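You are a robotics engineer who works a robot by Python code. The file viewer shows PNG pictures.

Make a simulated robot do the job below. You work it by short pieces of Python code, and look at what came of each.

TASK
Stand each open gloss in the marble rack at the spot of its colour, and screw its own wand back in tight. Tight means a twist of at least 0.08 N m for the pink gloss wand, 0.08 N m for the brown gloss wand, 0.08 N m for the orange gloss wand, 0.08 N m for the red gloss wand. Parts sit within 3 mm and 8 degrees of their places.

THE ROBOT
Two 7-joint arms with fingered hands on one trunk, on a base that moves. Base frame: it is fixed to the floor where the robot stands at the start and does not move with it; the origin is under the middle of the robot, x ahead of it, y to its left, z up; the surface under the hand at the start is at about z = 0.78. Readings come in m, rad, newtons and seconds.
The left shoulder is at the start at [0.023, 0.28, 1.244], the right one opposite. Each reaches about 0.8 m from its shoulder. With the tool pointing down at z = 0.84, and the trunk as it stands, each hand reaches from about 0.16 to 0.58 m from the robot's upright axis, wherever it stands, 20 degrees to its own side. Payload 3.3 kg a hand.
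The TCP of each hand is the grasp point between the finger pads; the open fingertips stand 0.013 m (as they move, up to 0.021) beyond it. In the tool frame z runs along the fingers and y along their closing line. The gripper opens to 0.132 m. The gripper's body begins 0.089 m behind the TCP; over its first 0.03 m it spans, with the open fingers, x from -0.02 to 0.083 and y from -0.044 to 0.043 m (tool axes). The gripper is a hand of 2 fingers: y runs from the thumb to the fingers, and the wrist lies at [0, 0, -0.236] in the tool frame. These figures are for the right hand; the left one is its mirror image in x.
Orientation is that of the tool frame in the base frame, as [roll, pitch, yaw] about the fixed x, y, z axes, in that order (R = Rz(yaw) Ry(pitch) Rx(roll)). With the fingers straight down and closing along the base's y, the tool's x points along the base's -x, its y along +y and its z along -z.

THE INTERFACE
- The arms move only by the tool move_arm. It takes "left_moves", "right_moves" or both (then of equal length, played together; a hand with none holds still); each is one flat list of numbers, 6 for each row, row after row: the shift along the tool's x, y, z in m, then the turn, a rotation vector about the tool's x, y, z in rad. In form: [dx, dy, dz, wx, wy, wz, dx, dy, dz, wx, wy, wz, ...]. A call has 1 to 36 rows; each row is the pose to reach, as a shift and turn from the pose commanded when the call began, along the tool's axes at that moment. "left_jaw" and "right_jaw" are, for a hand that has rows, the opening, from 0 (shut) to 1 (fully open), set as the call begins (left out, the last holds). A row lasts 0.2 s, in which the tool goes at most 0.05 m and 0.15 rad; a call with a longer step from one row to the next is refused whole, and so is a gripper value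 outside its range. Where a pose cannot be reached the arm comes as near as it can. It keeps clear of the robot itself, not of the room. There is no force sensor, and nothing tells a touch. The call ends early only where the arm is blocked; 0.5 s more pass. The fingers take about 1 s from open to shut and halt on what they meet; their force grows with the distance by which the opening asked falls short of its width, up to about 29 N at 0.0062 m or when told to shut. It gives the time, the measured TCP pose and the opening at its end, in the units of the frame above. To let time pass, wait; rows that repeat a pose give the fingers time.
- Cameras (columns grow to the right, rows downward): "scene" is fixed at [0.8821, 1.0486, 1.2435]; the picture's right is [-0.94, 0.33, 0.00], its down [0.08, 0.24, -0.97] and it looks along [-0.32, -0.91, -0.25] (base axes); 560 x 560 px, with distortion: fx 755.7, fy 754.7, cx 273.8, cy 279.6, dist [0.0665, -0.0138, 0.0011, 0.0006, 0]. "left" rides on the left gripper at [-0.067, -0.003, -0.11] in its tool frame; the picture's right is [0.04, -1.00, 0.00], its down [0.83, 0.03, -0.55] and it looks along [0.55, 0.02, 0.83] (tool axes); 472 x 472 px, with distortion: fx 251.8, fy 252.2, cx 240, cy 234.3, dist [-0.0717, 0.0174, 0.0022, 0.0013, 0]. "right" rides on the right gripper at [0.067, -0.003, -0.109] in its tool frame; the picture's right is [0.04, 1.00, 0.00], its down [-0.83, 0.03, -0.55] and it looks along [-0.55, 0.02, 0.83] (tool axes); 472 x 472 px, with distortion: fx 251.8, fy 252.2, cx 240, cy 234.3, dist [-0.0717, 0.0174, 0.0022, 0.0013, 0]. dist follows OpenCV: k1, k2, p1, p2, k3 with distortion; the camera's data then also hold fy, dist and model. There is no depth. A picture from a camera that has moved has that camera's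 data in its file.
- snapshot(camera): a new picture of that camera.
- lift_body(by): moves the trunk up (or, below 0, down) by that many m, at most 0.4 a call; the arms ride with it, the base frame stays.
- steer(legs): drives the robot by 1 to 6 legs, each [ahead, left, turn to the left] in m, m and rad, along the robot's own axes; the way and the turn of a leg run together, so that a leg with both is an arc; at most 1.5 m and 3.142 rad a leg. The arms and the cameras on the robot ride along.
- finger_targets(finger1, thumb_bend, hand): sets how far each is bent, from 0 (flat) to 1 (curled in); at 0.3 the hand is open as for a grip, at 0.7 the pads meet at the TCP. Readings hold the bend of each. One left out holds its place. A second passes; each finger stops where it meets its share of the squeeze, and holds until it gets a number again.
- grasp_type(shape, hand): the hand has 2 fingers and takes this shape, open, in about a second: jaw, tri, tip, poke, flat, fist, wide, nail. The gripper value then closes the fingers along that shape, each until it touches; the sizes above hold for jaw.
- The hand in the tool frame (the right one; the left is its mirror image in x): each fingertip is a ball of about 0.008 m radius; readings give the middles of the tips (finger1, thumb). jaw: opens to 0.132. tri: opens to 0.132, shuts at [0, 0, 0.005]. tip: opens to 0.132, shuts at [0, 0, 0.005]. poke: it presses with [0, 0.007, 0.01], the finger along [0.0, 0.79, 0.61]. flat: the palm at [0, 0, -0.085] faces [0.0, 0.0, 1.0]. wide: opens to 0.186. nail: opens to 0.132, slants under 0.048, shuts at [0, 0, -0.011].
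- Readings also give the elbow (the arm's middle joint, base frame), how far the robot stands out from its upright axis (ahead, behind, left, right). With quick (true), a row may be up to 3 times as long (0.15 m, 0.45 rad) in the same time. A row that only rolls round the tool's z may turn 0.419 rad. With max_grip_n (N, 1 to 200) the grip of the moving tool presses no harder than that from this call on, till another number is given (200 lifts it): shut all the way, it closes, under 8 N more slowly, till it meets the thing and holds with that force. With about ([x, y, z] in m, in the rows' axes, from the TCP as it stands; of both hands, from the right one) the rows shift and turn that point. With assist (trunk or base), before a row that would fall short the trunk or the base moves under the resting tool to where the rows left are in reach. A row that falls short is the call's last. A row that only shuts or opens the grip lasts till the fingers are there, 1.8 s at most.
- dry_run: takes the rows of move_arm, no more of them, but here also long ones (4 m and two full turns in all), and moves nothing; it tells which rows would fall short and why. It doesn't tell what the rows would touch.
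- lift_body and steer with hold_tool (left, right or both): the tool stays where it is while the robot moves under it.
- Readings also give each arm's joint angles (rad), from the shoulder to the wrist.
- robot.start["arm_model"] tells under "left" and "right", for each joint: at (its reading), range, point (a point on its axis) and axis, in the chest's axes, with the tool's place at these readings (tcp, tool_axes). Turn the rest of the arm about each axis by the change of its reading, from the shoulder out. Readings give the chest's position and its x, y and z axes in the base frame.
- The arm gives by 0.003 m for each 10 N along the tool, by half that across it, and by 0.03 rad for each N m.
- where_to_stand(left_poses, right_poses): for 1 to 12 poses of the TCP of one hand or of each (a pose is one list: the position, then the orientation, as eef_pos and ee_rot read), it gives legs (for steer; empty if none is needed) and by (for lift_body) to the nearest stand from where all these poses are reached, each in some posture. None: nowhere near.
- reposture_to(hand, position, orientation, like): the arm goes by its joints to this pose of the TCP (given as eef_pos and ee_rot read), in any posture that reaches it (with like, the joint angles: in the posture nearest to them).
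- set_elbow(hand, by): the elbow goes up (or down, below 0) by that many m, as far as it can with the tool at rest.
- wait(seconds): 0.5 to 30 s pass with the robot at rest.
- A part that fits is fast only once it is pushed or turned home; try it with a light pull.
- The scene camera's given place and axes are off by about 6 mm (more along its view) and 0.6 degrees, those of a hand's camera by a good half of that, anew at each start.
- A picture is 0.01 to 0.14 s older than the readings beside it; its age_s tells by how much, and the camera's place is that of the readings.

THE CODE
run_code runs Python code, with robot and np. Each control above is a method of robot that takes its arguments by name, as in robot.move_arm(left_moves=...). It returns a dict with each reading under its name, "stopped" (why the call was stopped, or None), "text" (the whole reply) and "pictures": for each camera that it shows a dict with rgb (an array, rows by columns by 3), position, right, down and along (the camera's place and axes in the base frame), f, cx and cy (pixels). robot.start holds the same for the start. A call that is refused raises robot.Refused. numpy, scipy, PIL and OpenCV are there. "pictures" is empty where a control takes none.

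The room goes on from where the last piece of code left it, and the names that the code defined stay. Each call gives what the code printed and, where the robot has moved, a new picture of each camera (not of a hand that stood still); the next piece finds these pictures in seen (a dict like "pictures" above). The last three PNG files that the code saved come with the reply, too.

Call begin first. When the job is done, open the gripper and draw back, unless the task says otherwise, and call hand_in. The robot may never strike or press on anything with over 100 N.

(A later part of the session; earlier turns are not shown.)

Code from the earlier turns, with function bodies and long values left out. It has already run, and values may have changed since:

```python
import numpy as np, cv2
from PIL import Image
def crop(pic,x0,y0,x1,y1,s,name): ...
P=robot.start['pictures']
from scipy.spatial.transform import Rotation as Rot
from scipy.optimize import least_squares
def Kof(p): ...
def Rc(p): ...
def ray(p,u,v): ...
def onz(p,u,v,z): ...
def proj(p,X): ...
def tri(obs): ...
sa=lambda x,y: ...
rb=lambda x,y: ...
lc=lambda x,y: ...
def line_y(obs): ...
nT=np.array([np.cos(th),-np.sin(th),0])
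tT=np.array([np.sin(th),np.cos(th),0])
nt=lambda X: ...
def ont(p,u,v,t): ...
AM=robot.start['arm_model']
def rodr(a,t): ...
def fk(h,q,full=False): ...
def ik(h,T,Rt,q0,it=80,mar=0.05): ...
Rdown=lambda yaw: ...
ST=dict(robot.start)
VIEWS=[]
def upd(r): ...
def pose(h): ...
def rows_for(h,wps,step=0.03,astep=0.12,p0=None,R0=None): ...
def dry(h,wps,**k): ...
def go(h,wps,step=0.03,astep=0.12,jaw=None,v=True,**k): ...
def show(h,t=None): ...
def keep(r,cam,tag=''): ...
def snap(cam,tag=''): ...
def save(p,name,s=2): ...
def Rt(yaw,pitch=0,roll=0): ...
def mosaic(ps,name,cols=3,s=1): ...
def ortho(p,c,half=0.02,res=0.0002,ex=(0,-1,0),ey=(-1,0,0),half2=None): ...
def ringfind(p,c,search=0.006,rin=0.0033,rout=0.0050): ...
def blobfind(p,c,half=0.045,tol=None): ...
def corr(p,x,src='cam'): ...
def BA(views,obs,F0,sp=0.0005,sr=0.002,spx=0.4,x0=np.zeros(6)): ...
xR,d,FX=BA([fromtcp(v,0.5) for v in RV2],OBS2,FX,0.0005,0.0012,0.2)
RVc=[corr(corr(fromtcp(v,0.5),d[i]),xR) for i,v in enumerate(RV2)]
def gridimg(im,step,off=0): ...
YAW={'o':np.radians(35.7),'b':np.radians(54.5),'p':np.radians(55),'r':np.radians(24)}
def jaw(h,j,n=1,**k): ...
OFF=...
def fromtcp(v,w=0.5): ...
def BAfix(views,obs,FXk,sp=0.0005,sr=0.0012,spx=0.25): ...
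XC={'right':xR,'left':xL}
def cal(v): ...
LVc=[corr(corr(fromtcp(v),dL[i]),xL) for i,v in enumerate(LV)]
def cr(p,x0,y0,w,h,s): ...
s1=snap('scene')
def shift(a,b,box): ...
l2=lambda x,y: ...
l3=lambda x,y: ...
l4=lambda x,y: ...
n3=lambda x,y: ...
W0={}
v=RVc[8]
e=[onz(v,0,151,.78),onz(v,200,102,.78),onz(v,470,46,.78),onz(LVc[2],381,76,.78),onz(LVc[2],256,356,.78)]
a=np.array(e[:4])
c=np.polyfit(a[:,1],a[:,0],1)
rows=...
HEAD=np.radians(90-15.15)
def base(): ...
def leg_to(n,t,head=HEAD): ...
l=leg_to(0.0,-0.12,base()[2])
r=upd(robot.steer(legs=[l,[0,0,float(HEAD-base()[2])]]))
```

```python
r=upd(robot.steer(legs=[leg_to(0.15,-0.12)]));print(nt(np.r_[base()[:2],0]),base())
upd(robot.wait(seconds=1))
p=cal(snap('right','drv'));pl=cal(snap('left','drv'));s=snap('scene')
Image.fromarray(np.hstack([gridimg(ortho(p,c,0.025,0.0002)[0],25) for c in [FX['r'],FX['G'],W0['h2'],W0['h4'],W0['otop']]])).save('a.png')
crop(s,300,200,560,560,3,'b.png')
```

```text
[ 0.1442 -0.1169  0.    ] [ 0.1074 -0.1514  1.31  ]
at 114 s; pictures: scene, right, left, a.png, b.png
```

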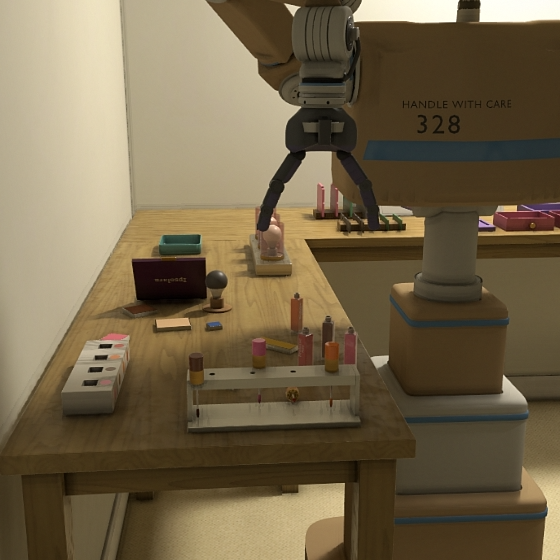

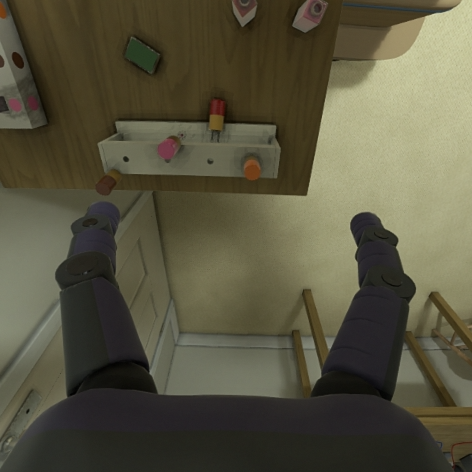

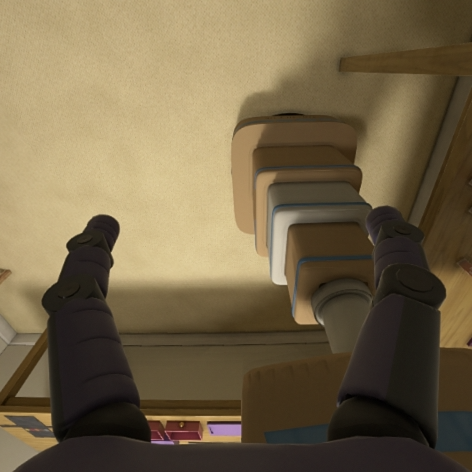

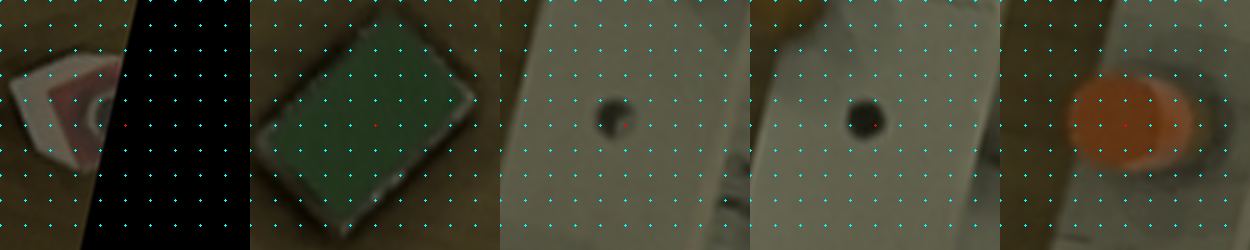

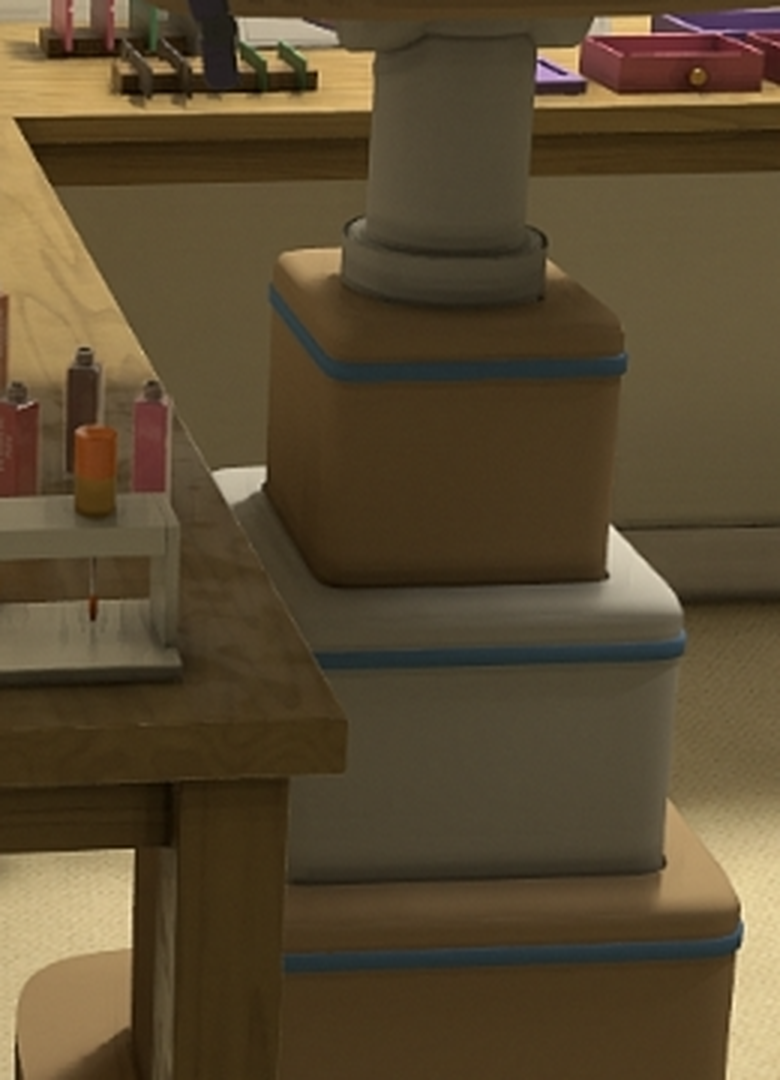

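```python
r=upd(robot.steer(legs=[leg_to(0.178,-0.085)]));print(nt(np.r_[base()[:2],0]),base())
upd(robot.wait(seconds=1))
NT=lambda n,t,z: n*nT+t*tT+np.array([0,0,z])
HOLE={'r':NT(.762,.086,.815),'o':NT(.762,.137,.815),'b':NT(.762,.187,.815),'p':NT(.762,.237,.815)}
YN=np.radians(-15.5)
for k in 'rp':
  for z in [0.85,0.97]:
    for yy in [0,0.5,1,1.5]:
        R=Rt(YN+yy*np.pi)
        print(k,z,yy,dry('right',[(NT(.68,.2,1.0),Rt(YN+1.0*np.pi+ (yy-1)*np.pi/2)),(HOLE[k]*[1,1,0]+[0,0,z],R)]).split('\n')[0][:170])
```

```text
[ 0.1797 -0.0879  0.    ] [ 0.1494 -0.133   1.298 ]
r 0.85 0 right hand would fall short: row 6, 7, 8, 9, 10, 11, 12 (row 6: joint 5, 7 at its end (1 is at the shoulder); short by 0.006 m and 0.087 rad; another posture of the arm r
r 0.85 0.5 right hand would fall short: row 6, 7, 8, 9 (row 6: joint 3, 5 at its end (1 is at the shoulder); short by 0.016 m and 0.157 rad; another posture of the arm reaches the l
r 0.85 1 right hand would fall short: row 4, 5, 6, 7 (row 4: joint 3, 5 at its end (1 is at the shoulder); short by 0.018 m and 0.122 rad; another posture of the arm reaches the l
r 0.85 1.5 right hand would fall short: row 3, 4, 5, 6 (row 3: joint 3, 5 at its end (1 is at the shoulder); short by 0.02 m and 0.07 rad; another posture of the arm reaches the las
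r 0.97 0 right hand would fall short: row 6, 7, 8, 9, 10, 11, 12 (row 6: joint 5, 7 at its end (1 is at the shoulder); short by 0.006 m and 0.087 rad; another posture of the arm r
r 0.97 0.5 right hand would fall short: row 6, 7, 8 (row 6: joint 3, 5 at its end (1 is at the shoulder); short by 0.016 m and 0.157 rad; another posture of the arm reaches the last
r 0.97 1 right hand would fall short: row 4, 5, 6 (row 4: joint 3, 5 at its end (1 is at the shoulder); short by 0.018 m and 0.122 rad; another posture of the arm reaches the last
r 0.97 1.5 right hand would fall short: row 3, 4, 5 (row 3: joint 3, 5 at its end (1 is at the shoulder); short by 0.02 m and 0.07 rad; another posture of the arm reaches the last p
p 0.85 0 right hand would fall short: row 6, 7, 8, 9 (row 6: joint 5, 7 at its end (1 is at the shoulder); short by 0.006 m and 0.087 rad; another posture of the arm reaches the l
p 0.85 0.5 right hand would fall short: row 6, 8 (row 6: joint 3, 5 at its end (1 is at the shoulder); short by 0.016 m and 0.157 rad; another posture of the arm reaches the last po
p 0.85 1 right hand would fall short: row 4 (row 4: joint 3, 5 at its end (1 is at the shoulder); short by 0.018 m and 0.122 rad; another posture of the arm reaches the last pose;
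p 0.85 1.5 right hand would fall short: row 3 (row 3: joint 3, 5 at its end (1 is at the shoulder); short by 0.02 m and 0.07 rad; another posture of the arm reaches the last pose; w
p 0.97 0 right hand would fall short: row 6, 7, 8, 9, 10 (row 6: joint 5, 7 at its end (1 is at the shoulder); short by 0.006 m and 0.087 rad; another posture of the arm reaches t
p 0.97 0.5 right hand would fall short: row 6, 7, 8 (row 6: joint 3, 5 at its end (1 is at the shoulder); short by 0.016 m and 0.157 rad; another posture of the arm reaches the last
p 0.97 1 right hand would fall short: row 4 (row 4: joint 3, 5 at its end (1 is at the shoulder); short by 0.018 m and 0.122 rad; another posture of the arm reaches the last pose;
p 0.97 1.5 right hand would fall short: row 3, 4 (row 3: joint 3, 5 at its end (1 is at the shoulder); short by 0.02 m and 0.07 rad; another posture of the arm reaches the last pose
at 117 s; pictures: scene, right, left
```

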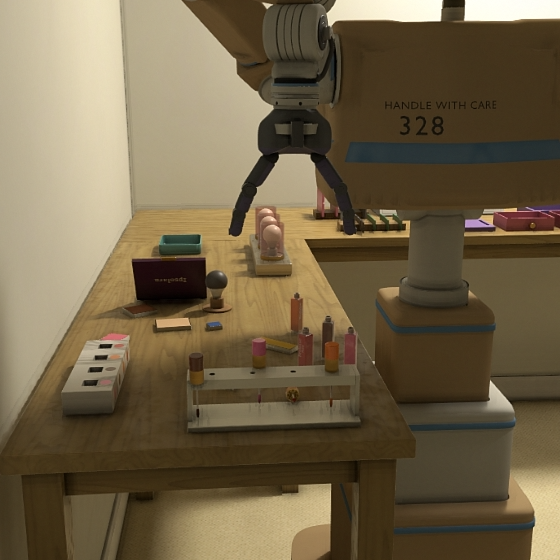

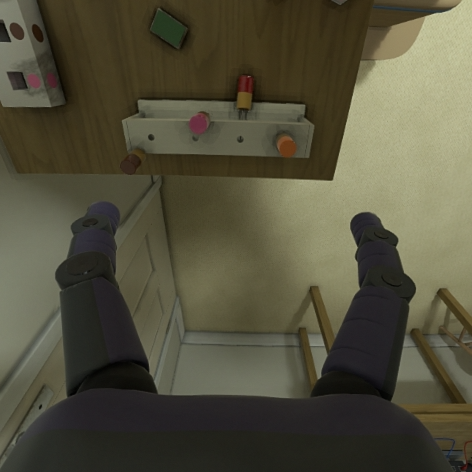

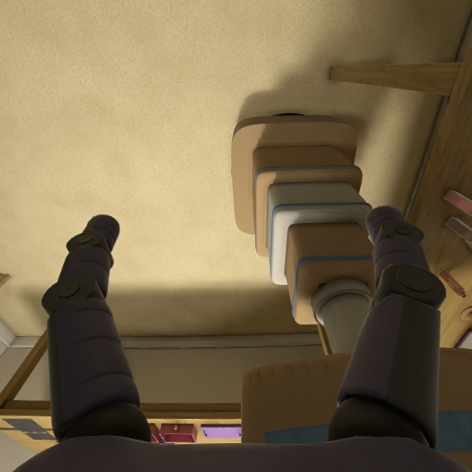

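```python
def chest(): return np.array(ST['chest position']),np.array(ST['chest axes']).T
def fkv(h,Q):
    m=AM[h];N=len(Q);R=np.tile(np.eye(3),(N,1,1));p=np.zeros((N,3));axs=[];pts=[]
    for i in range(7):
        a=np.array(m['axis'][i]);a=a/np.linalg.norm(a);c=np.array(m['point'][i])
        axs.append(R@a);pts.append(R@c+p)
        K=np.array([[0,-a[2],a[1]],[a[2],0,-a[0]],[-a[1],a[0],0]]);t=(Q[:,i]-m['at'][i])[:,None,None]
        Ri=np.eye(3)+np.sin(t)*K+(1-np.cos(t))*(K@K);p=p+np.einsum('nij,nj->ni',R,c-Ri@c);R=R@Ri
    return R@np.array(m['tcp'])+p,R@np.array(m['tool_axes']).T,np.stack(axs,1),np.stack(pts,1)
def iks(h,X,zdir=(0,0,-1),N=300,dz=0,Rfull=None,seed=0,C=None):
    C0_,CA=chest() if C is None else C;T=CA.T@(np.array(X)-C0_-[0,0,dz]);zd=CA.T@np.array(zdir,float)
    rg=np.array(AM[h]['range']);Q=np.random.default_rng(seed).uniform(rg[:,0],rg[:,1],(N,7))
    for it in range(60):
        t,r,ax,pt=fkv(h,Q)
        Jp=np.cross(ax,t[:,None]-pt).transpose(0,2,1)
        if Rfull is None: e2=zd-r[:,:,2];Jr=np.cross(ax,r[:,None,:,2]).transpose(0,2,1)
        else: e2=Rot.from_matrix((CA.T@Rfull)@r.transpose(0,2,1)).as_rotvec();Jr=ax.transpose(0,2,1)
        e=np.c_[T-t,.3*e2];J=np.concatenate([Jp,.3*Jr],1)
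        dq=np.einsum('nji,nj->ni',J,np.linalg.solve(J@J.transpose(0,2,1)+1e-4*np.eye(6),e[...,None])[...,0])
        dq*=np.minimum(1,.4/np.abs(dq).max(1).clip(1e-9))[:,None];Q=np.clip(Q+dq,rg[:,0],rg[:,1])
    ok=np.linalg.norm(e,axis=1)<1e-3;Q=Q[ok];nj=6 if Rfull is None else 7
    mar=np.minimum(Q-rg[:,0],rg[:,1]-Q)[:,:nj].min(1);el=pt[ok,3]@CA.T+C0_+[0,0,dz]
    return Q,mar,el
def fam(h,X,**k):
    Q,mar,el=iks(h,X,**k);out=[]
    for i in np.argsort(-mar):
        if all(np.abs(Q[i,:6]-Q[j,:6]).max()>1.0 for j in out): out.append(i)
    for i in out[:4]: print('   ',np.round(Q[i],2),'mar %.2f'%mar[i],'elbow',np.round(nt(el[i]),2))
for nm,X in [('r lo',NT(.762,.086,.84)),('r hi',NT(.762,.086,.97)),('p lo',NT(.762,.237,.84)),('p hi',NT(.762,.237,.97)),('ow',NT(.423,.293,.88)),('bw hi',NT(.606,.32,.96)),('pb',NT(.37,.133,.84)),('rb',NT(.44,.13,.84))]:
    print(nm);fam('right',X)
```

```text
r lo
    [ 0.27  1.79 -1.02  1.84 -0.79  0.02  0.21] mar 0.67 elbow [ 0.75 -0.06  1.29]
    [ 1.71  0.52  2.1   1.82  0.97 -0.03 -2.31] mar 0.46 elbow [0.63 0.18 1.26]
    [ 1.28  1.75 -1.78  1.81 -1.06 -0.07  2.24] mar 0.40 elbow [ 0.75 -0.09  1.25]
    [-0.91  2.3  -0.75  1.88  0.23  0.11 -0.89] mar 0.24 elbow [0.69 0.09 1.34]
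r hi
    [ 2.16  0.4   1.79  2.02  0.94  0.29 -2.57] mar 0.50 elbow [0.6  0.16 1.38]
    [ 0.34  2.12 -0.84  2.02 -0.94  0.29  0.66] mar 0.44 elbow [ 0.72 -0.09  1.38]
    [ 2.86  0.66  2.18  2.05 -0.11  0.38 -2.24] mar 0.10 elbow [0.66 0.01 1.44]
    [-0.45  2.57 -1.04  2.05  0.15  0.37 -1.39] mar 0.00 elbow [0.64 0.05 1.44]
p lo
    [ 1.63  0.36  2.11  1.3   1.04  0.18 -1.2 ] mar 0.43 elbow [0.59 0.2  1.24]
    [ 1.66  1.22 -2.17  1.29 -1.06  0.16 -0.43] mar 0.40 elbow [0.73 0.06 1.24]
    [ 1.    1.23 -1.14  1.17 -1.38 -0.12  1.6 ] mar 0.08 elbow [0.73 0.05 1.19]
    [-1.09  2.25 -0.07  1.43 -0.33  0.42  0.39] mar 0.07 elbow [0.69 0.11 1.3 ]
p hi
    [ 2.07  0.31  2.04  1.53  0.96  0.48 -1.06] mar 0.51 elbow [0.57 0.18 1.36]
    [-0.6   2.1   0.11  1.51 -1.02  0.46 -1.55] mar 0.44 elbow [0.71 0.05 1.35]
    [ 2.31  1.23 -2.48  1.41 -1.39  0.25 -2.96] mar 0.08 elbow [0.73 0.04 1.3 ]
    [-0.7   2.57 -0.58  1.62  0.02  0.63 -1.39] mar 0.00 elbow [0.63 0.11 1.41]
ow
    [ 1.81  0.47 -2.2   1.79 -1.02  0.09 -1.83] mar 0.36 elbow [0.57 0.2  1.29]
bw hi
    [ 2.02 -0.11  2.19  1.61  0.99  0.4   2.54] mar 0.29 elbow [0.45 0.21 1.35]
    [ 2.07  0.84 -2.33  1.57 -1.19  0.32 -2.5 ] mar 0.23 elbow [0.66 0.13 1.32]
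    [-0.95  2.39  0.55  1.61 -0.98  0.41 -1.51] mar 0.18 elbow [0.65 0.13 1.35]
pb
    [ 1.53  0.36 -2.05  2.32 -1.22 -0.37 -1.39] mar 0.20 elbow [0.54 0.22 1.22]
rb
    [ 1.42  0.71 -1.93  2.4  -1.34 -0.43 -0.37] mar 0.12 elbow [0.63 0.17 1.19]
at 117 s; pictures: none, as the robot has not moved
```

```python
def famA(h,X,dt=0,dz=0,N=150):
    Q,mar,el=iks(h,np.array(X)-dt*tT,dz=dz,N=N)
    ok=(Q[:,2]<-1.2)&(Q[:,4]<0)&(Q[:,0]>0.6)&(Q[:,1]<1.5)
    if not ok.any(): return 'none'
    i=np.argmax(np.where(ok,mar,-9));return '%s %.2f'%(np.round(Q[i,:6],2),mar[i])
for dz in [0.08,0.14]:
  for dt in [0,-0.08,-0.15]:
    print('dz',dz,'dt',dt)
    for nm,X in [('r lo',NT(.762,.086,.84)),('r hi',NT(.762,.086,.97)),('b lo',NT(.762,.187,.84)),('b hi',NT(.762,.187,.97)),('p lo',NT(.762,.237,.84)),('p hi',NT(.762,.237,.97))]:
        print('  ',nm,famA('right',X,dt,dz))
```

```text
dz 0.08 dt 0
   r lo none
   r hi none
   b lo [ 1.22  1.28 -1.94  1.31 -0.85  0.07] 0.62
   b hi [ 1.96  1.46 -2.2   1.56 -1.31  0.04] 0.16
   p lo [ 1.26  1.1  -1.96  1.06 -0.89  0.18] 0.58
   p hi [ 1.94  1.25 -2.32  1.37 -1.18  0.19] 0.24
dz 0.08 dt -0.08
   r lo [ 1.13  1.35 -1.84  1.38 -0.85  0.02] 0.61
   r hi none
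   b lo [ 1.28  0.97 -2.03  0.87 -0.89  0.29] 0.54
   b hi [ 1.77  1.15 -2.13  1.19 -1.23  0.21] 0.24
   p lo [ 1.2   0.63 -2.35  0.28 -0.77  0.76] 0.21
   p hi [ 1.71  0.91 -2.24  0.85 -1.16  0.43] 0.30
dz 0.08 dt -0.15
   r lo [ 1.26  1.11 -1.96  1.07 -0.89  0.18] 0.58
   r hi [ 1.94  1.25 -2.32  1.38 -1.18  0.18] 0.24
   b lo none
   b hi [ 1.63  0.77 -2.27  0.59 -1.18  0.57] 0.29
   p lo none
   p hi none
dz 0.14 dt 0
   r lo [ 0.75  1.39 -1.8   1.42 -0.52 -0.01] 0.77
   r hi none
   b lo [ 0.97  1.13 -1.83  1.07 -0.72  0.13] 0.73
   b hi [ 1.61  1.4  -2.11  1.48 -1.07  0.05] 0.40
   p lo [ 0.99  0.93 -1.79  0.72 -0.83  0.24] 0.64
   p hi [ 1.57  1.22 -2.08  1.26 -1.06  0.15] 0.40
dz 0.14 dt -0.08
   r lo [ 0.92  1.19 -1.81  1.16 -0.69  0.08] 0.76
   r hi [ 1.66  1.47 -2.14  1.56 -1.07  0.01] 0.40
   b lo [ 1.04  0.74 -2.06  0.43 -0.74  0.5 ] 0.40
   b hi [ 1.57  1.1  -2.14  1.11 -1.04  0.24] 0.43
   p lo none
   p hi [ 1.47  0.84 -2.14  0.67 -1.07  0.44] 0.40
dz 0.14 dt -0.15
   r lo [ 0.99  0.93 -1.79  0.73 -0.82  0.24] 0.64
   r hi [ 1.57  1.22 -2.08  1.27 -1.06  0.14] 0.40
   b lo none
   b hi [ 1.39  0.64 -2.33  0.32 -1.02  0.73] 0.24
   p lo none
   p hi none
at 117 s; pictures: none, as the robot has not moved
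```

```python
r=upd(robot.steer(legs=[leg_to(0.157,-0.085)]));print(nt(np.r_[base()[:2],0]),base())
r=upd(robot.lift_body(by=0.11));print(r['text'])
s=snap('scene');crop(s,300,200,560,560,3,'b.png')
```

```text
[ 0.159  -0.0841  0.    ] [ 0.1305 -0.1238  1.31  ]
time_s: 120.1
left_eef_pos: [0.0272, 0.2761, 1.2072]
left_ee_rot: [-3.14, 0.0, -1.835]
left_gripper_width: 0.1318
left_shape: jaw
left_bend: [0.3, 0.3]
left_fingertips: [[-0.0005, 0.0737, 0.0057], [-0.0002, -0.0746, 0.0054]]
left_joint angles: [2.21, 0.447, -1.801, 1.862, -1.461, 0.559, -1.765]
left_elbow: [-0.1776, 0.2095, 1.5074]
right_eef_pos: [0.5147, 0.1669, 1.1599]
right_ee_rot: [-3.135, 0.003, -1.835]
right_gripper_width: 0.1319
right_shape: jaw
right_bend: [0.3, 0.3]
right_fingertips: [[0.0004, 0.074, 0.0048], [-0.0004, -0.0752, 0.0052]]
right_joint angles: [2.133, 0.686, -1.932, 1.855, -1.466, 0.401, 1.114]
right_elbow: [0.6168, -0.0156, 1.4712]
trunk travel left (down, up): [-0.635, 0.126]
robot x, y, heading: [0.1306, -0.1238, 1.31]
stands out: [0.451, 0.307, 0.442, 0.515]
chest position: [0.1306, -0.1189, 1.3502]
chest axes: [[0.2578, 0.9662, -0.0066], [-0.9662, 0.2578, 0.0005], [0.0022, 0.0062, 1.0]]
at 120 s; pictures: scene, right, left, b.png
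```

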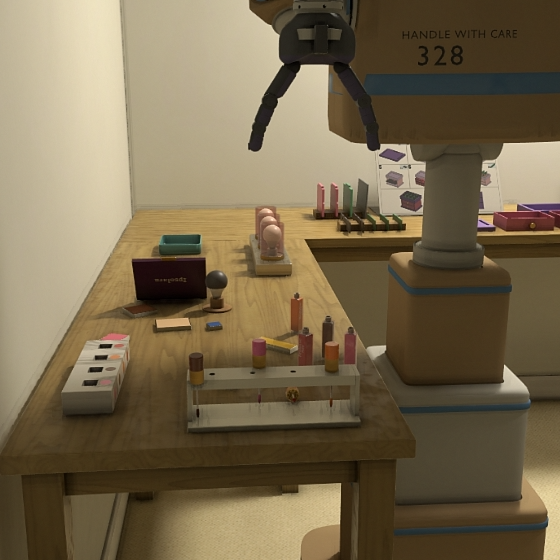

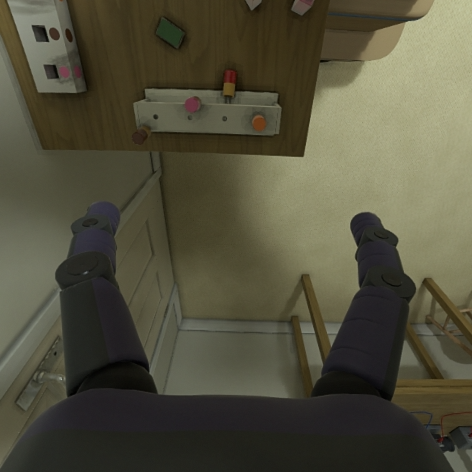

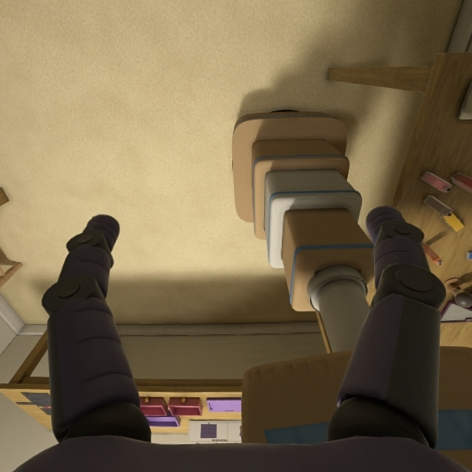

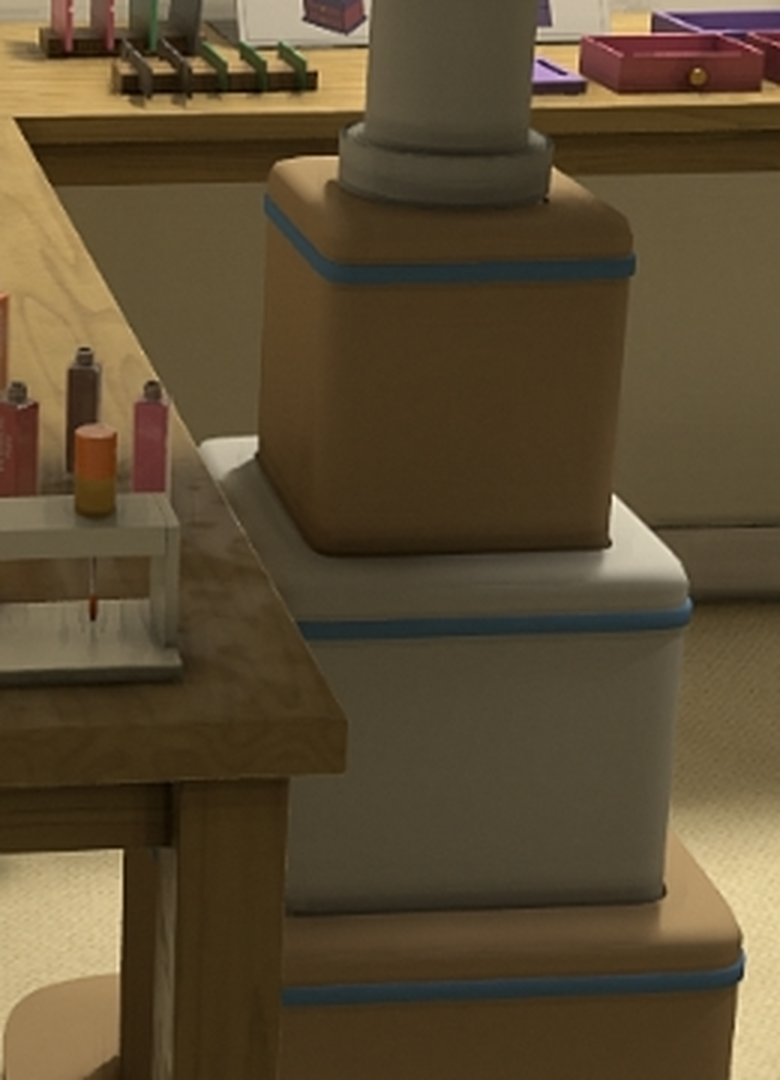

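```python
Rk=lambda a,p=0,r=0: Rt(YN+np.radians(a),p,r)
w=[(NT(.55,.29,1.05),Rk(-90)),(NT(.70,.25,0.96),Rk(-90)),(NT(.762,.21,0.89),Rk(-90))]
t=dry('right',w);print(t)
if 'every row' in t:
    n0=len(VIEWS)
    go('right',w,jaw=0.45);upd(robot.wait(seconds=1));snap('right','rack')
    for w in [(NT(.762,.15,0.88),Rk(-90)),(NT(.75,.17,0.88),Rk(-135)),(NT(.75,.17,0.88),Rk(-180)),(NT(.762,.20,0.88),Rk(-45)),(NT(.762,.18,0.88),Rk(0))]:
        t=dry('right',[w]).split('\n')[0]
        if 'every row' not in t: print(t[:200]);continue
        go('right',[w]);upd(robot.wait(seconds=1));snap('right','rack')
    KV=VIEWS[n0:];mosaic(KV,'a.png')
```

```text
every row is in reach
right fingertips at the last pose, as now bent (base frame): [[0.72, 0.016, 0.885], [0.863, -0.023, 0.885]]
right [ 0.7921 -0.003   0.8905] [-3.137 -0.003 -1.842] w 0.0585 q [ 1.52  1.25 -2.27  1.24 -0.84  0.2   0.09]  perr(mm) [ 1.7 -0.3  0.5] rerr [-0.004 -0.004 -0.001]
right [ 0.7734 -0.0618  0.8816] [ 3.139 -0.001 -1.842] w 0.0585 q [ 1.45  1.45 -2.2   1.44 -0.83  0.08  0.04]  perr(mm) [-0.9 -1.4  1.6] rerr [-0.     0.003 -0.001]
right [ 0.7652 -0.0383  0.8809] [ 3.138 -0.003 -2.626] w 0.0585 q [ 1.37  1.4  -2.07  1.43 -0.87  0.06  0.85]  perr(mm) [-2.9 -0.3  0.9] rerr [0.002 0.004 0.001]
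right [ 0.7695 -0.0373  0.8787] [3.141 0.002 2.865] w 0.0585 q [ 1.27  1.4  -1.95  1.41 -0.88  0.04  1.62]  perr(mm) [ 1.4  0.7 -1.3] rerr [ 0.    -0.002 -0.006]
right [ 0.7883 -0.0131  0.8814] [ 3.141 -0.001 -1.055] w 0.0585 q [ 1.42  1.28 -2.16  1.25 -0.84  0.17 -0.72]  perr(mm) [ 0.6 -0.8  1.4] rerr [-0.001  0.     0.001]
right [ 0.7826 -0.0315  0.8794] [ 3.139  0.003 -0.27 ] w 0.0585 q [ 1.37  1.33 -2.12  1.31 -0.83  0.13 -1.52]  perr(mm) [ 0.3  0.  -0.6] rerr [-0.002  0.004  0.001]
at 141 s; pictures: scene, right, a.png
```

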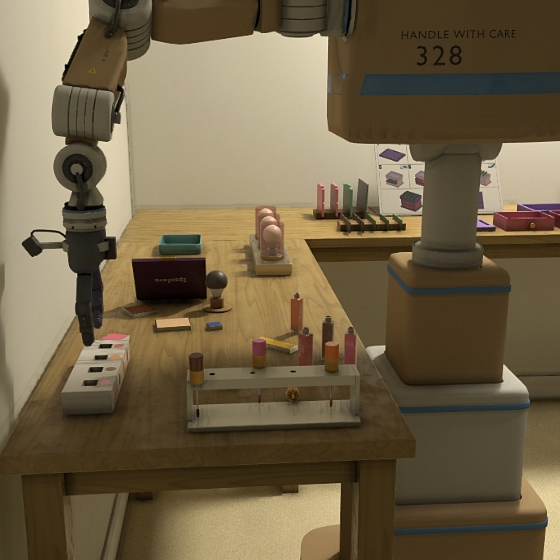

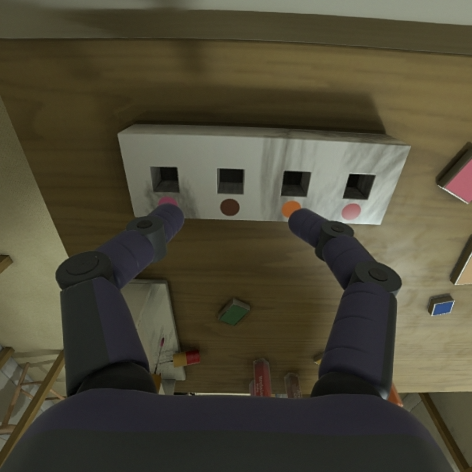

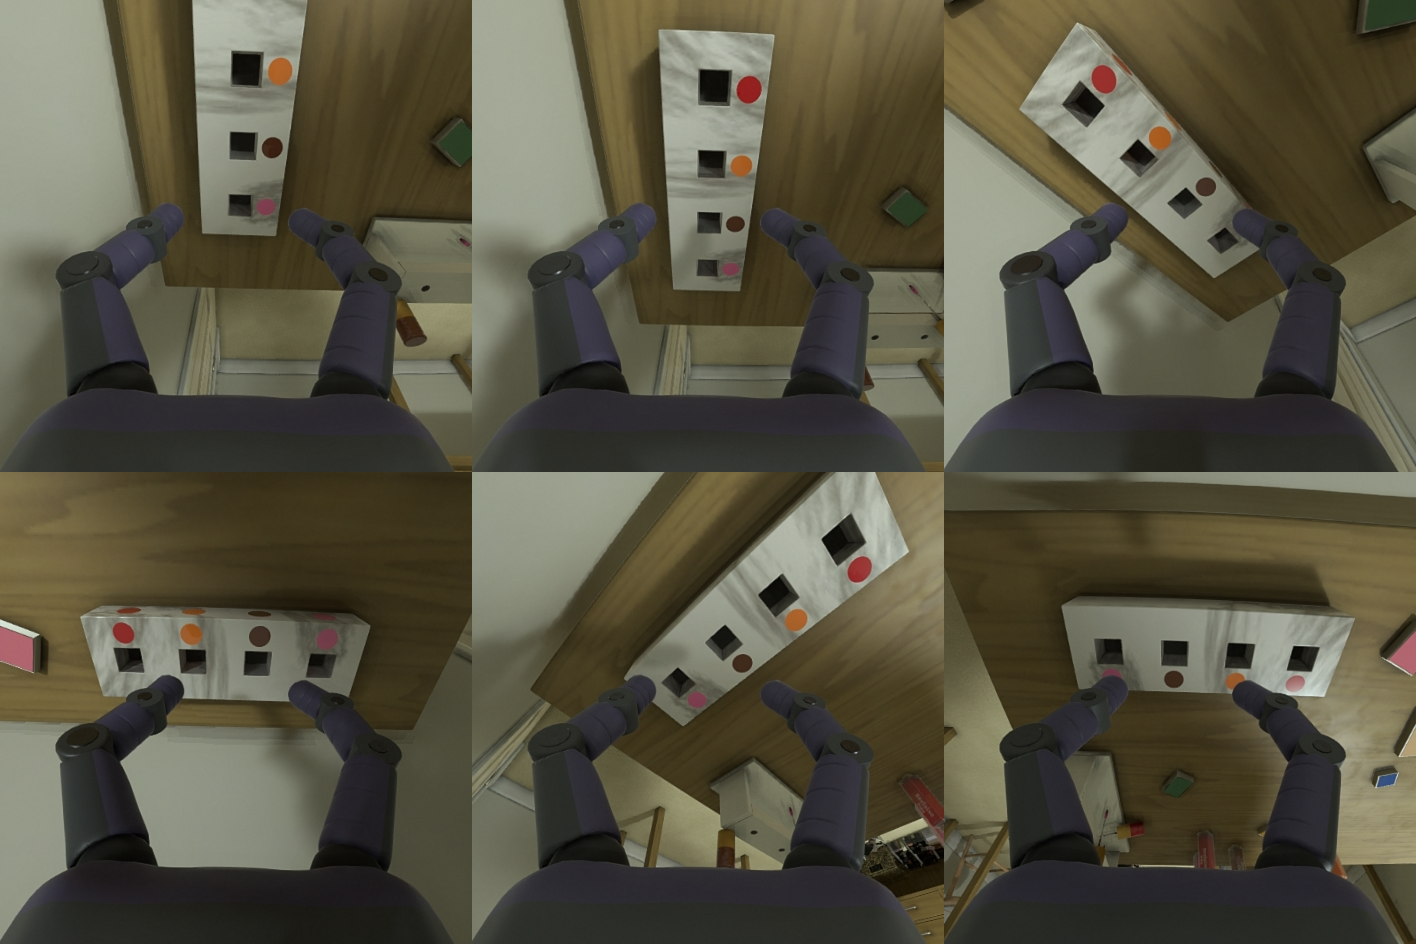

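```python
def dotfind(p,c,rad=0.0078,search=0.005):
    res=0.0002;im,X=ortho(p,c,search+rad+0.003,res);f=im.astype(np.float32)+5;ch=f/f.sum(2,keepdims=True)
    g=(ch[...,0]-ch[...,1]).astype(np.float32)
    n=int((rad+0.002)/res);yy,xx=np.mgrid[-n:n+1,-n:n+1]*res;r=np.hypot(xx,yy)
    T=cv2.GaussianBlur((r<rad).astype(np.float32),(0,0),3);mask=(r<rad+0.002).astype(np.float32)
    m=cv2.matchTemplate(g,T,cv2.TM_CCOEFF_NORMED,mask=mask);m[~np.isfinite(m)]=0
    j,i=np.unravel_index(np.argmax(m),m.shape);dj=di=0
    if 0<j<m.shape[0]-1 and 0<i<m.shape[1]-1:
        dj=.5*(m[j-1,i]-m[j+1,i])/(m[j-1,i]-2*m[j,i]+m[j+1,i]);di=.5*(m[j,i-1]-m[j,i+1])/(m[j,i-1]-2*m[j,i]+m[j,i+1])
    Xc=X[j+n,i+n]+dj*(X[1,0]-X[0,0])+di*(X[0,1]-X[0,0])
    return proj(p,Xc),m.max(),Xc
def BA2(views,obs,F0,fixed=(),sp=0.0006,sr=0.0015,spx=0.2):
    ks=[k for k in F0 if k not in fixed];nv=len(views)
    def res(z):
        Xs=dict(F0);Xs.update(zip(ks,z[6*nv:].reshape(-1,3)));r=[]
        for i,v in enumerate(views):
            o=[(Xs[k],uv) for j,k,uv in obs if j==i]
            if o: r.append(((np.atleast_2d(proj(corr(v,z[6*i:6+6*i]),[a for a,_ in o]))-np.array([b for _,b in o]))/spx).ravel())
        d=z[:6*nv].reshape(-1,6)
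        return np.r_[np.concatenate(r),(d[:,:3]/sp).ravel(),(d[:,3:]/sr).ravel()]
    s=least_squares(res,np.r_[np.zeros(6*nv),np.array([F0[k] for k in ks]).ravel()],loss='soft_l1',x_scale=0.001);z=s.x
    print('px rms %.2f'%np.sqrt(np.mean((s.fun[:2*len(obs)]*spx)**2)))
    Xs=dict(F0);Xs.update(zip(ks,z[6*nv:].reshape(-1,3)));d=z[:6*nv].reshape(-1,6)
    return [corr(v,d[i]) for i,v in enumerate(views)],d,Xs
KC=[cal(v) for v in KV]
D0={k:tri([(KC[1],*a),(KC[3],*b)])[0] for k,a,b in [('r',(277,89),(123,161)),('o',(269,166),(191,162)),('b',(263,224),(260,164)),('p',(258,269),(328,166))]}
ob=[]
for i,v in enumerate(KC):
    s=''
    for k in 'robp':
        uv,q,X=dotfind(v,D0[k]);s+=' %s %.2f'%(k,q)
        if q>0.93: ob.append((i,k,uv))
    print(i,s)
KC2,d,DOT=BA2(KC,ob,D0);print(d*1e3)
for k in DOT: print(k,DOT[k],nt(DOT[k]))
u=DOT['p']-DOT['r'];print(np.degrees(np.arctan2(u[0],u[1])))
tR_=u/np.linalg.norm(u);tR_[2]=0;nR_=np.cross(tR_,[0,0,1])
Image.fromarray(np.vstack([np.hstack([gridimg(ortho(KC2[i],DOT[k]+0.021*nR_,0.0175,0.0001,-tR_,-nR_)[0],50) for k in 'pbor']) for i in [0,1,3,5]])).save('a.png')
```

```text
0  r 0.32 o 1.00 b 0.96 p 0.99
1  r 0.99 o 0.99 b 0.97 p 0.98
2  r 1.00 o 1.00 b 0.98 p 0.22
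3  r 0.99 o 0.98 b 0.98 p 0.99
4  r 0.99 o 1.00 b 0.98 p 0.99
5  r 0.93 o 0.86 b 0.97 p 0.56
px rms 0.03
[[ 0.4769 -0.6262 -0.0545  0.6958  0.2987  0.3276]
 [-0.3073 -0.8293 -0.1838  0.5731 -0.1107 -0.44  ]
 [ 0.3201  0.583   0.4272 -0.7179  0.327   0.1879]
 [-0.1205  0.2683 -0.2667 -0.2015 -0.1718 -0.023 ]
 [-0.0182  0.1733  0.0953 -0.197  -0.0399  0.083 ]
 [-0.316   0.0338 -0.0083 -0.0418 -0.3659 -0.0403]]
r [ 0.7351 -0.115   0.8162] [0.739  0.087  0.8162]
o [ 0.7482 -0.0667  0.8161] [0.7386 0.137  0.8161]
b [ 0.7613 -0.0185  0.816 ] [0.7382 0.1869 0.816 ]
p [0.7745 0.0297 0.8159] [0.7379 0.2369 0.8159]
15.203836298818757
at 141 s; pictures: a.png
```

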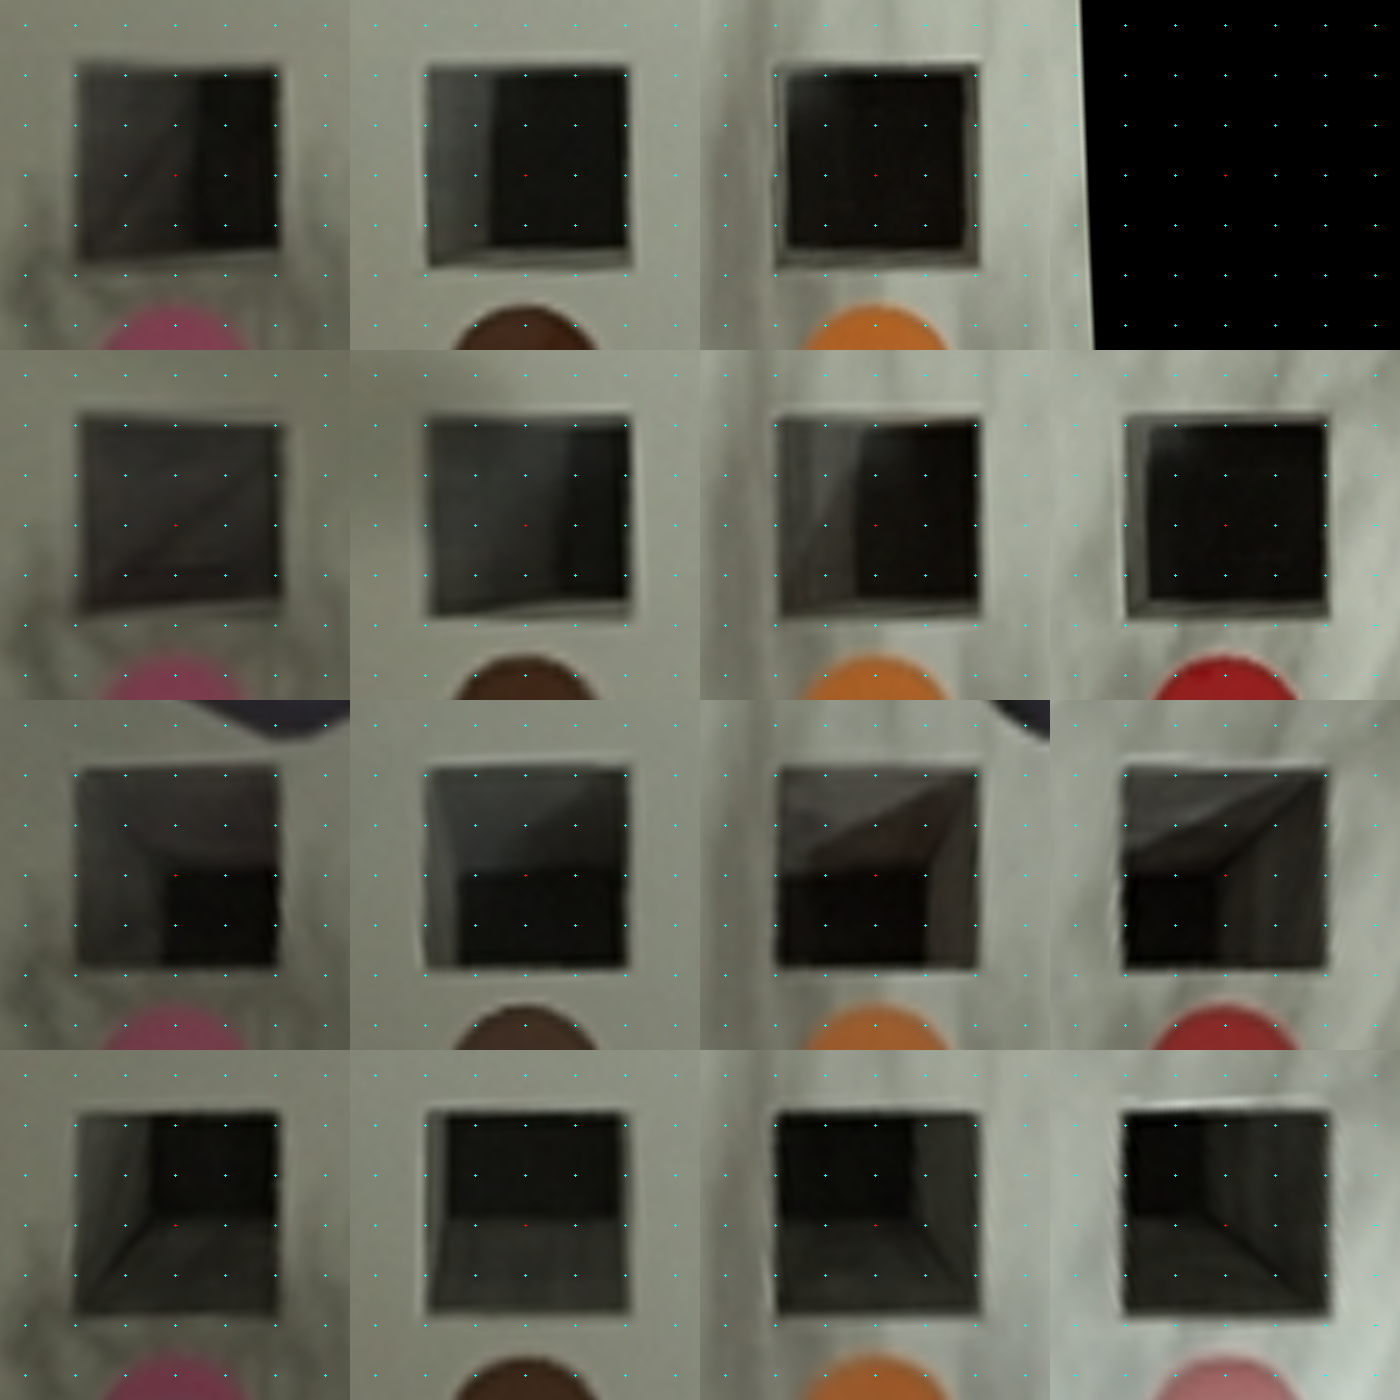

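```python
HOLE={k:DOT[k]+0.022*nR_-0.0002*tR_ for k in DOT}
YN=np.arctan2(nR_[1],nR_[0]);print(np.degrees(YN),HOLE)
def handeye(h):
    op,oR=OFF[h];x=XC[h];return op+oR@x[:3],oR@Rot.from_rotvec(x[3:6]).as_matrix()
HE={h:handeye(h) for h in OFF};print(HE['right'])
def toolview(v):
    q=dict(v);q['position']=HE[v['cam']][0];q['right'],q['down'],q['along']=HE[v['cam']][1].T;return q
def tcp_of(vc):
    hp,hR=HE[vc['cam']];R=Rc(vc)@hR.T;return vc['position']-R@hp,R
def overlay(v,box,s,lines=(),pts=()):
    x0,y0,w,h=box;im=cr(v,x0,y0,w,h,s).copy();f=lambda uv:((np.atleast_2d(uv)-[x0,y0]+.5)*s-.5)
    for L in lines:
        cv2.polylines(im,[np.round(f(proj(v,L))*8).astype(np.int32)],False,(0,255,255),1,cv2.LINE_AA,3)
    for X in pts:
        u=f(proj(v,X))[0];cv2.drawMarker(im,(int(round(u[0])),int(round(u[1]))),(0,255,0),cv2.MARKER_CROSS,9,1)
    return im
def circ(c,r,ax=(0,0,1),n=40):
    ax=np.array(ax,float);ax/=np.linalg.norm(ax);a=np.cross(ax,[0.3,1,0.2]);a/=np.linalg.norm(a);b=np.cross(ax,a);t=np.linspace(0,2*np.pi,n)
    return np.array(c)+r*(np.cos(t)[:,None]*a+np.sin(t)[:,None]*b)
sv=[v for v in VIEWS if v['tag']=='shape' and v['cam']=='right'][0];tv=toolview(sv)
tips=[np.array([0,0.0172,0.005]),np.array([0,-0.0181,0.0045])]
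Image.fromarray(overlay(tv,(150,170,180,90),7,[circ(c,0.0082,c-tv['position']) for c in tips],[[0,0,0]])).save('a.png')
for k in 'pbro':
  for dt in [0,-0.08,-0.15,-0.25]:
    print(k,dt,famA('right',FX[k]*[1,1,0]+[0,0,.842],dt),famA('right',FX[k]*[1,1,0]+[0,0,.93],dt))
```

```text
-15.203836298818759 {'r': array([ 0.7563, -0.1209,  0.8162]), 'o': array([ 0.7694, -0.0726,  0.8161]), 'b': array([ 0.7825, -0.0245,  0.816 ]), 'p': array([0.7956, 0.0238, 0.8159])}
(array([ 0.0721, -0.0013, -0.1169]), array([[ 0.0444, -0.8286, -0.5581],
       [ 0.999 ,  0.0365,  0.0252],
       [-0.0005, -0.5587,  0.8294]]))
p 0 [ 1.16  0.49 -2.05  1.99 -1.07 -0.6 ] 0.39 [ 1.45  0.46 -2.07  2.3  -1.22 -0.44] 0.21
p -0.08 [ 1.28  0.44 -2.07  1.73 -0.98 -0.36] 0.48 [ 1.59  0.45 -2.15  2.01 -1.04 -0.22] 0.42
p -0.15 [ 1.3   0.36 -2.04  1.41 -0.97 -0.17] 0.49 [ 1.56  0.42 -2.07  1.69 -1.07 -0.07] 0.39
p -0.25 [ 1.26  0.05 -2.12  0.59 -0.98  0.25] 0.44 [ 1.52  0.21 -2.09  1.05 -1.08  0.21] 0.39
b 0 [ 1.06  0.6  -2.09  2.16 -1.08 -0.79] 0.35 [ 1.64  0.24 -2.55  2.5  -0.81 -0.67] 0.01
b -0.08 [ 1.2   0.59 -2.07  1.96 -1.   -0.54] 0.46 [ 1.46  0.61 -2.04  2.25 -1.2  -0.41] 0.26
b -0.15 [ 1.25  0.54 -2.01  1.7  -1.   -0.35] 0.47 [ 1.59  0.55 -2.14  1.99 -1.05 -0.21] 0.42
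b -0.25 [ 1.29  0.36 -2.01  1.19 -0.98 -0.06] 0.48 [ 1.55  0.43 -2.07  1.49 -1.07  0.02] 0.40
r 0 [ 1.14  0.78 -2.05  2.04 -0.97 -0.61] 0.47 [ 1.35  0.82 -1.95  2.35 -1.28 -0.48] 0.16
r -0.08 [ 1.26  0.68 -2.05  1.78 -0.94 -0.37] 0.51 [ 1.6   0.71 -2.17  2.06 -1.04 -0.25] 0.39
r -0.15 [ 1.28  0.57 -2.    1.47 -0.96 -0.19] 0.51 [ 1.59  0.62 -2.13  1.75 -1.03 -0.08] 0.44
r -0.25 [ 1.26  0.25 -2.03  0.71 -0.99  0.17] 0.48 [ 1.52  0.39 -2.07  1.12 -1.08  0.18] 0.39
o 0 none none
o -0.08 [ 0.7   0.88 -1.82  2.28 -1.11 -1.01] 0.24 none
o -0.15 [ 0.97  0.82 -1.93  2.15 -1.06 -0.77] 0.36 [ 1.64  0.55 -2.54  2.49 -0.85 -0.65] 0.02
o -0.25 [ 1.19  0.72 -1.99  1.87 -0.99 -0.46] 0.48 [ 1.57  0.72 -2.16  2.16 -1.06 -0.32] 0.35
at 141 s; pictures: a.png
```

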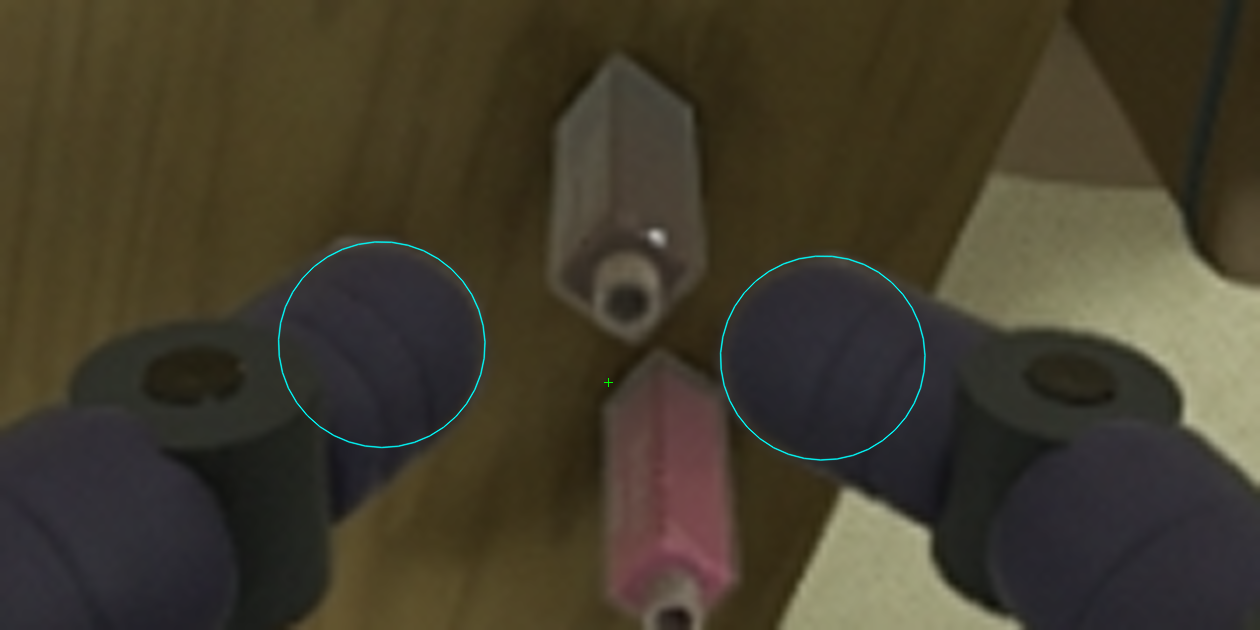

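```python
def safe(h,w,**k):
    t=dry(h,w).split('\n')[0]
    if 'every row' not in t: raise RuntimeError(t)
    return go(h,w,**k)
def rest(s=0.6): upd(robot.wait(seconds=s))
def at(X,z): return np.array([X[0],X[1],z])
Rp=Rt(np.radians(-35))
safe('right',[(NT(.74,.19,.95),Rk(-20)),(NT(.6,.22,.95),Rp),(NT(.45,.19,.94),Rp),(at(FX['p'],.90),Rp)],jaw=0.3);rest(1)
v=cal(snap('right','pick'))
uv,q,X=ringfind(v,FX['p']);print(X,q,X-FX['p'])
for k in 'br':
    uv,q,X2=ringfind(v,FX[k]);print(k,X2,q,X2-FX[k])
def sq(c,yaw,hw):
    e1=np.array([np.cos(yaw),np.sin(yaw),0]);e2=np.array([-np.sin(yaw),np.cos(yaw),0]);return np.array([c+hw*(a*e1+b*e2) for a,b in [(1,1),(1,-1),(-1,-1),(-1,1),(1,1)]])
def bottle_lines(top,yaw,hw=0.0093):
    a=sq(top-[0,0,0.010],yaw,hw);b=sq(top-[0,0,0.075],yaw,hw);return [a,b,circ(top,0.0053)]+[np.array([a[i],b[i]]) for i in range(4)]
Image.fromarray(overlay(v,(160,100,160,150),7,bottle_lines(X,YAW['p']))).save('a.png')
```

```text
right [0.3922 0.0289 0.8987] [-3.138 -0.002 -0.61 ] w 0.039 q [ 1.3   0.49 -2.02  2.21 -1.24 -0.54  0.46]  perr(mm) [-0.3  0.  -1.3] rerr [ 0.002 -0.004  0.001]
[0.3929 0.0301 0.8548] 0.88493335 [0.0005 0.0013 0.    ]
b [ 0.4038 -0.0337  0.855 ] 0.82894695 [0.0004 0.0013 0.    ]
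r [0.46   0.0082 0.855 ] 0.83840144 [0.0001 0.0012 0.    ]
at 146 s; pictures: scene, right, a.png
```

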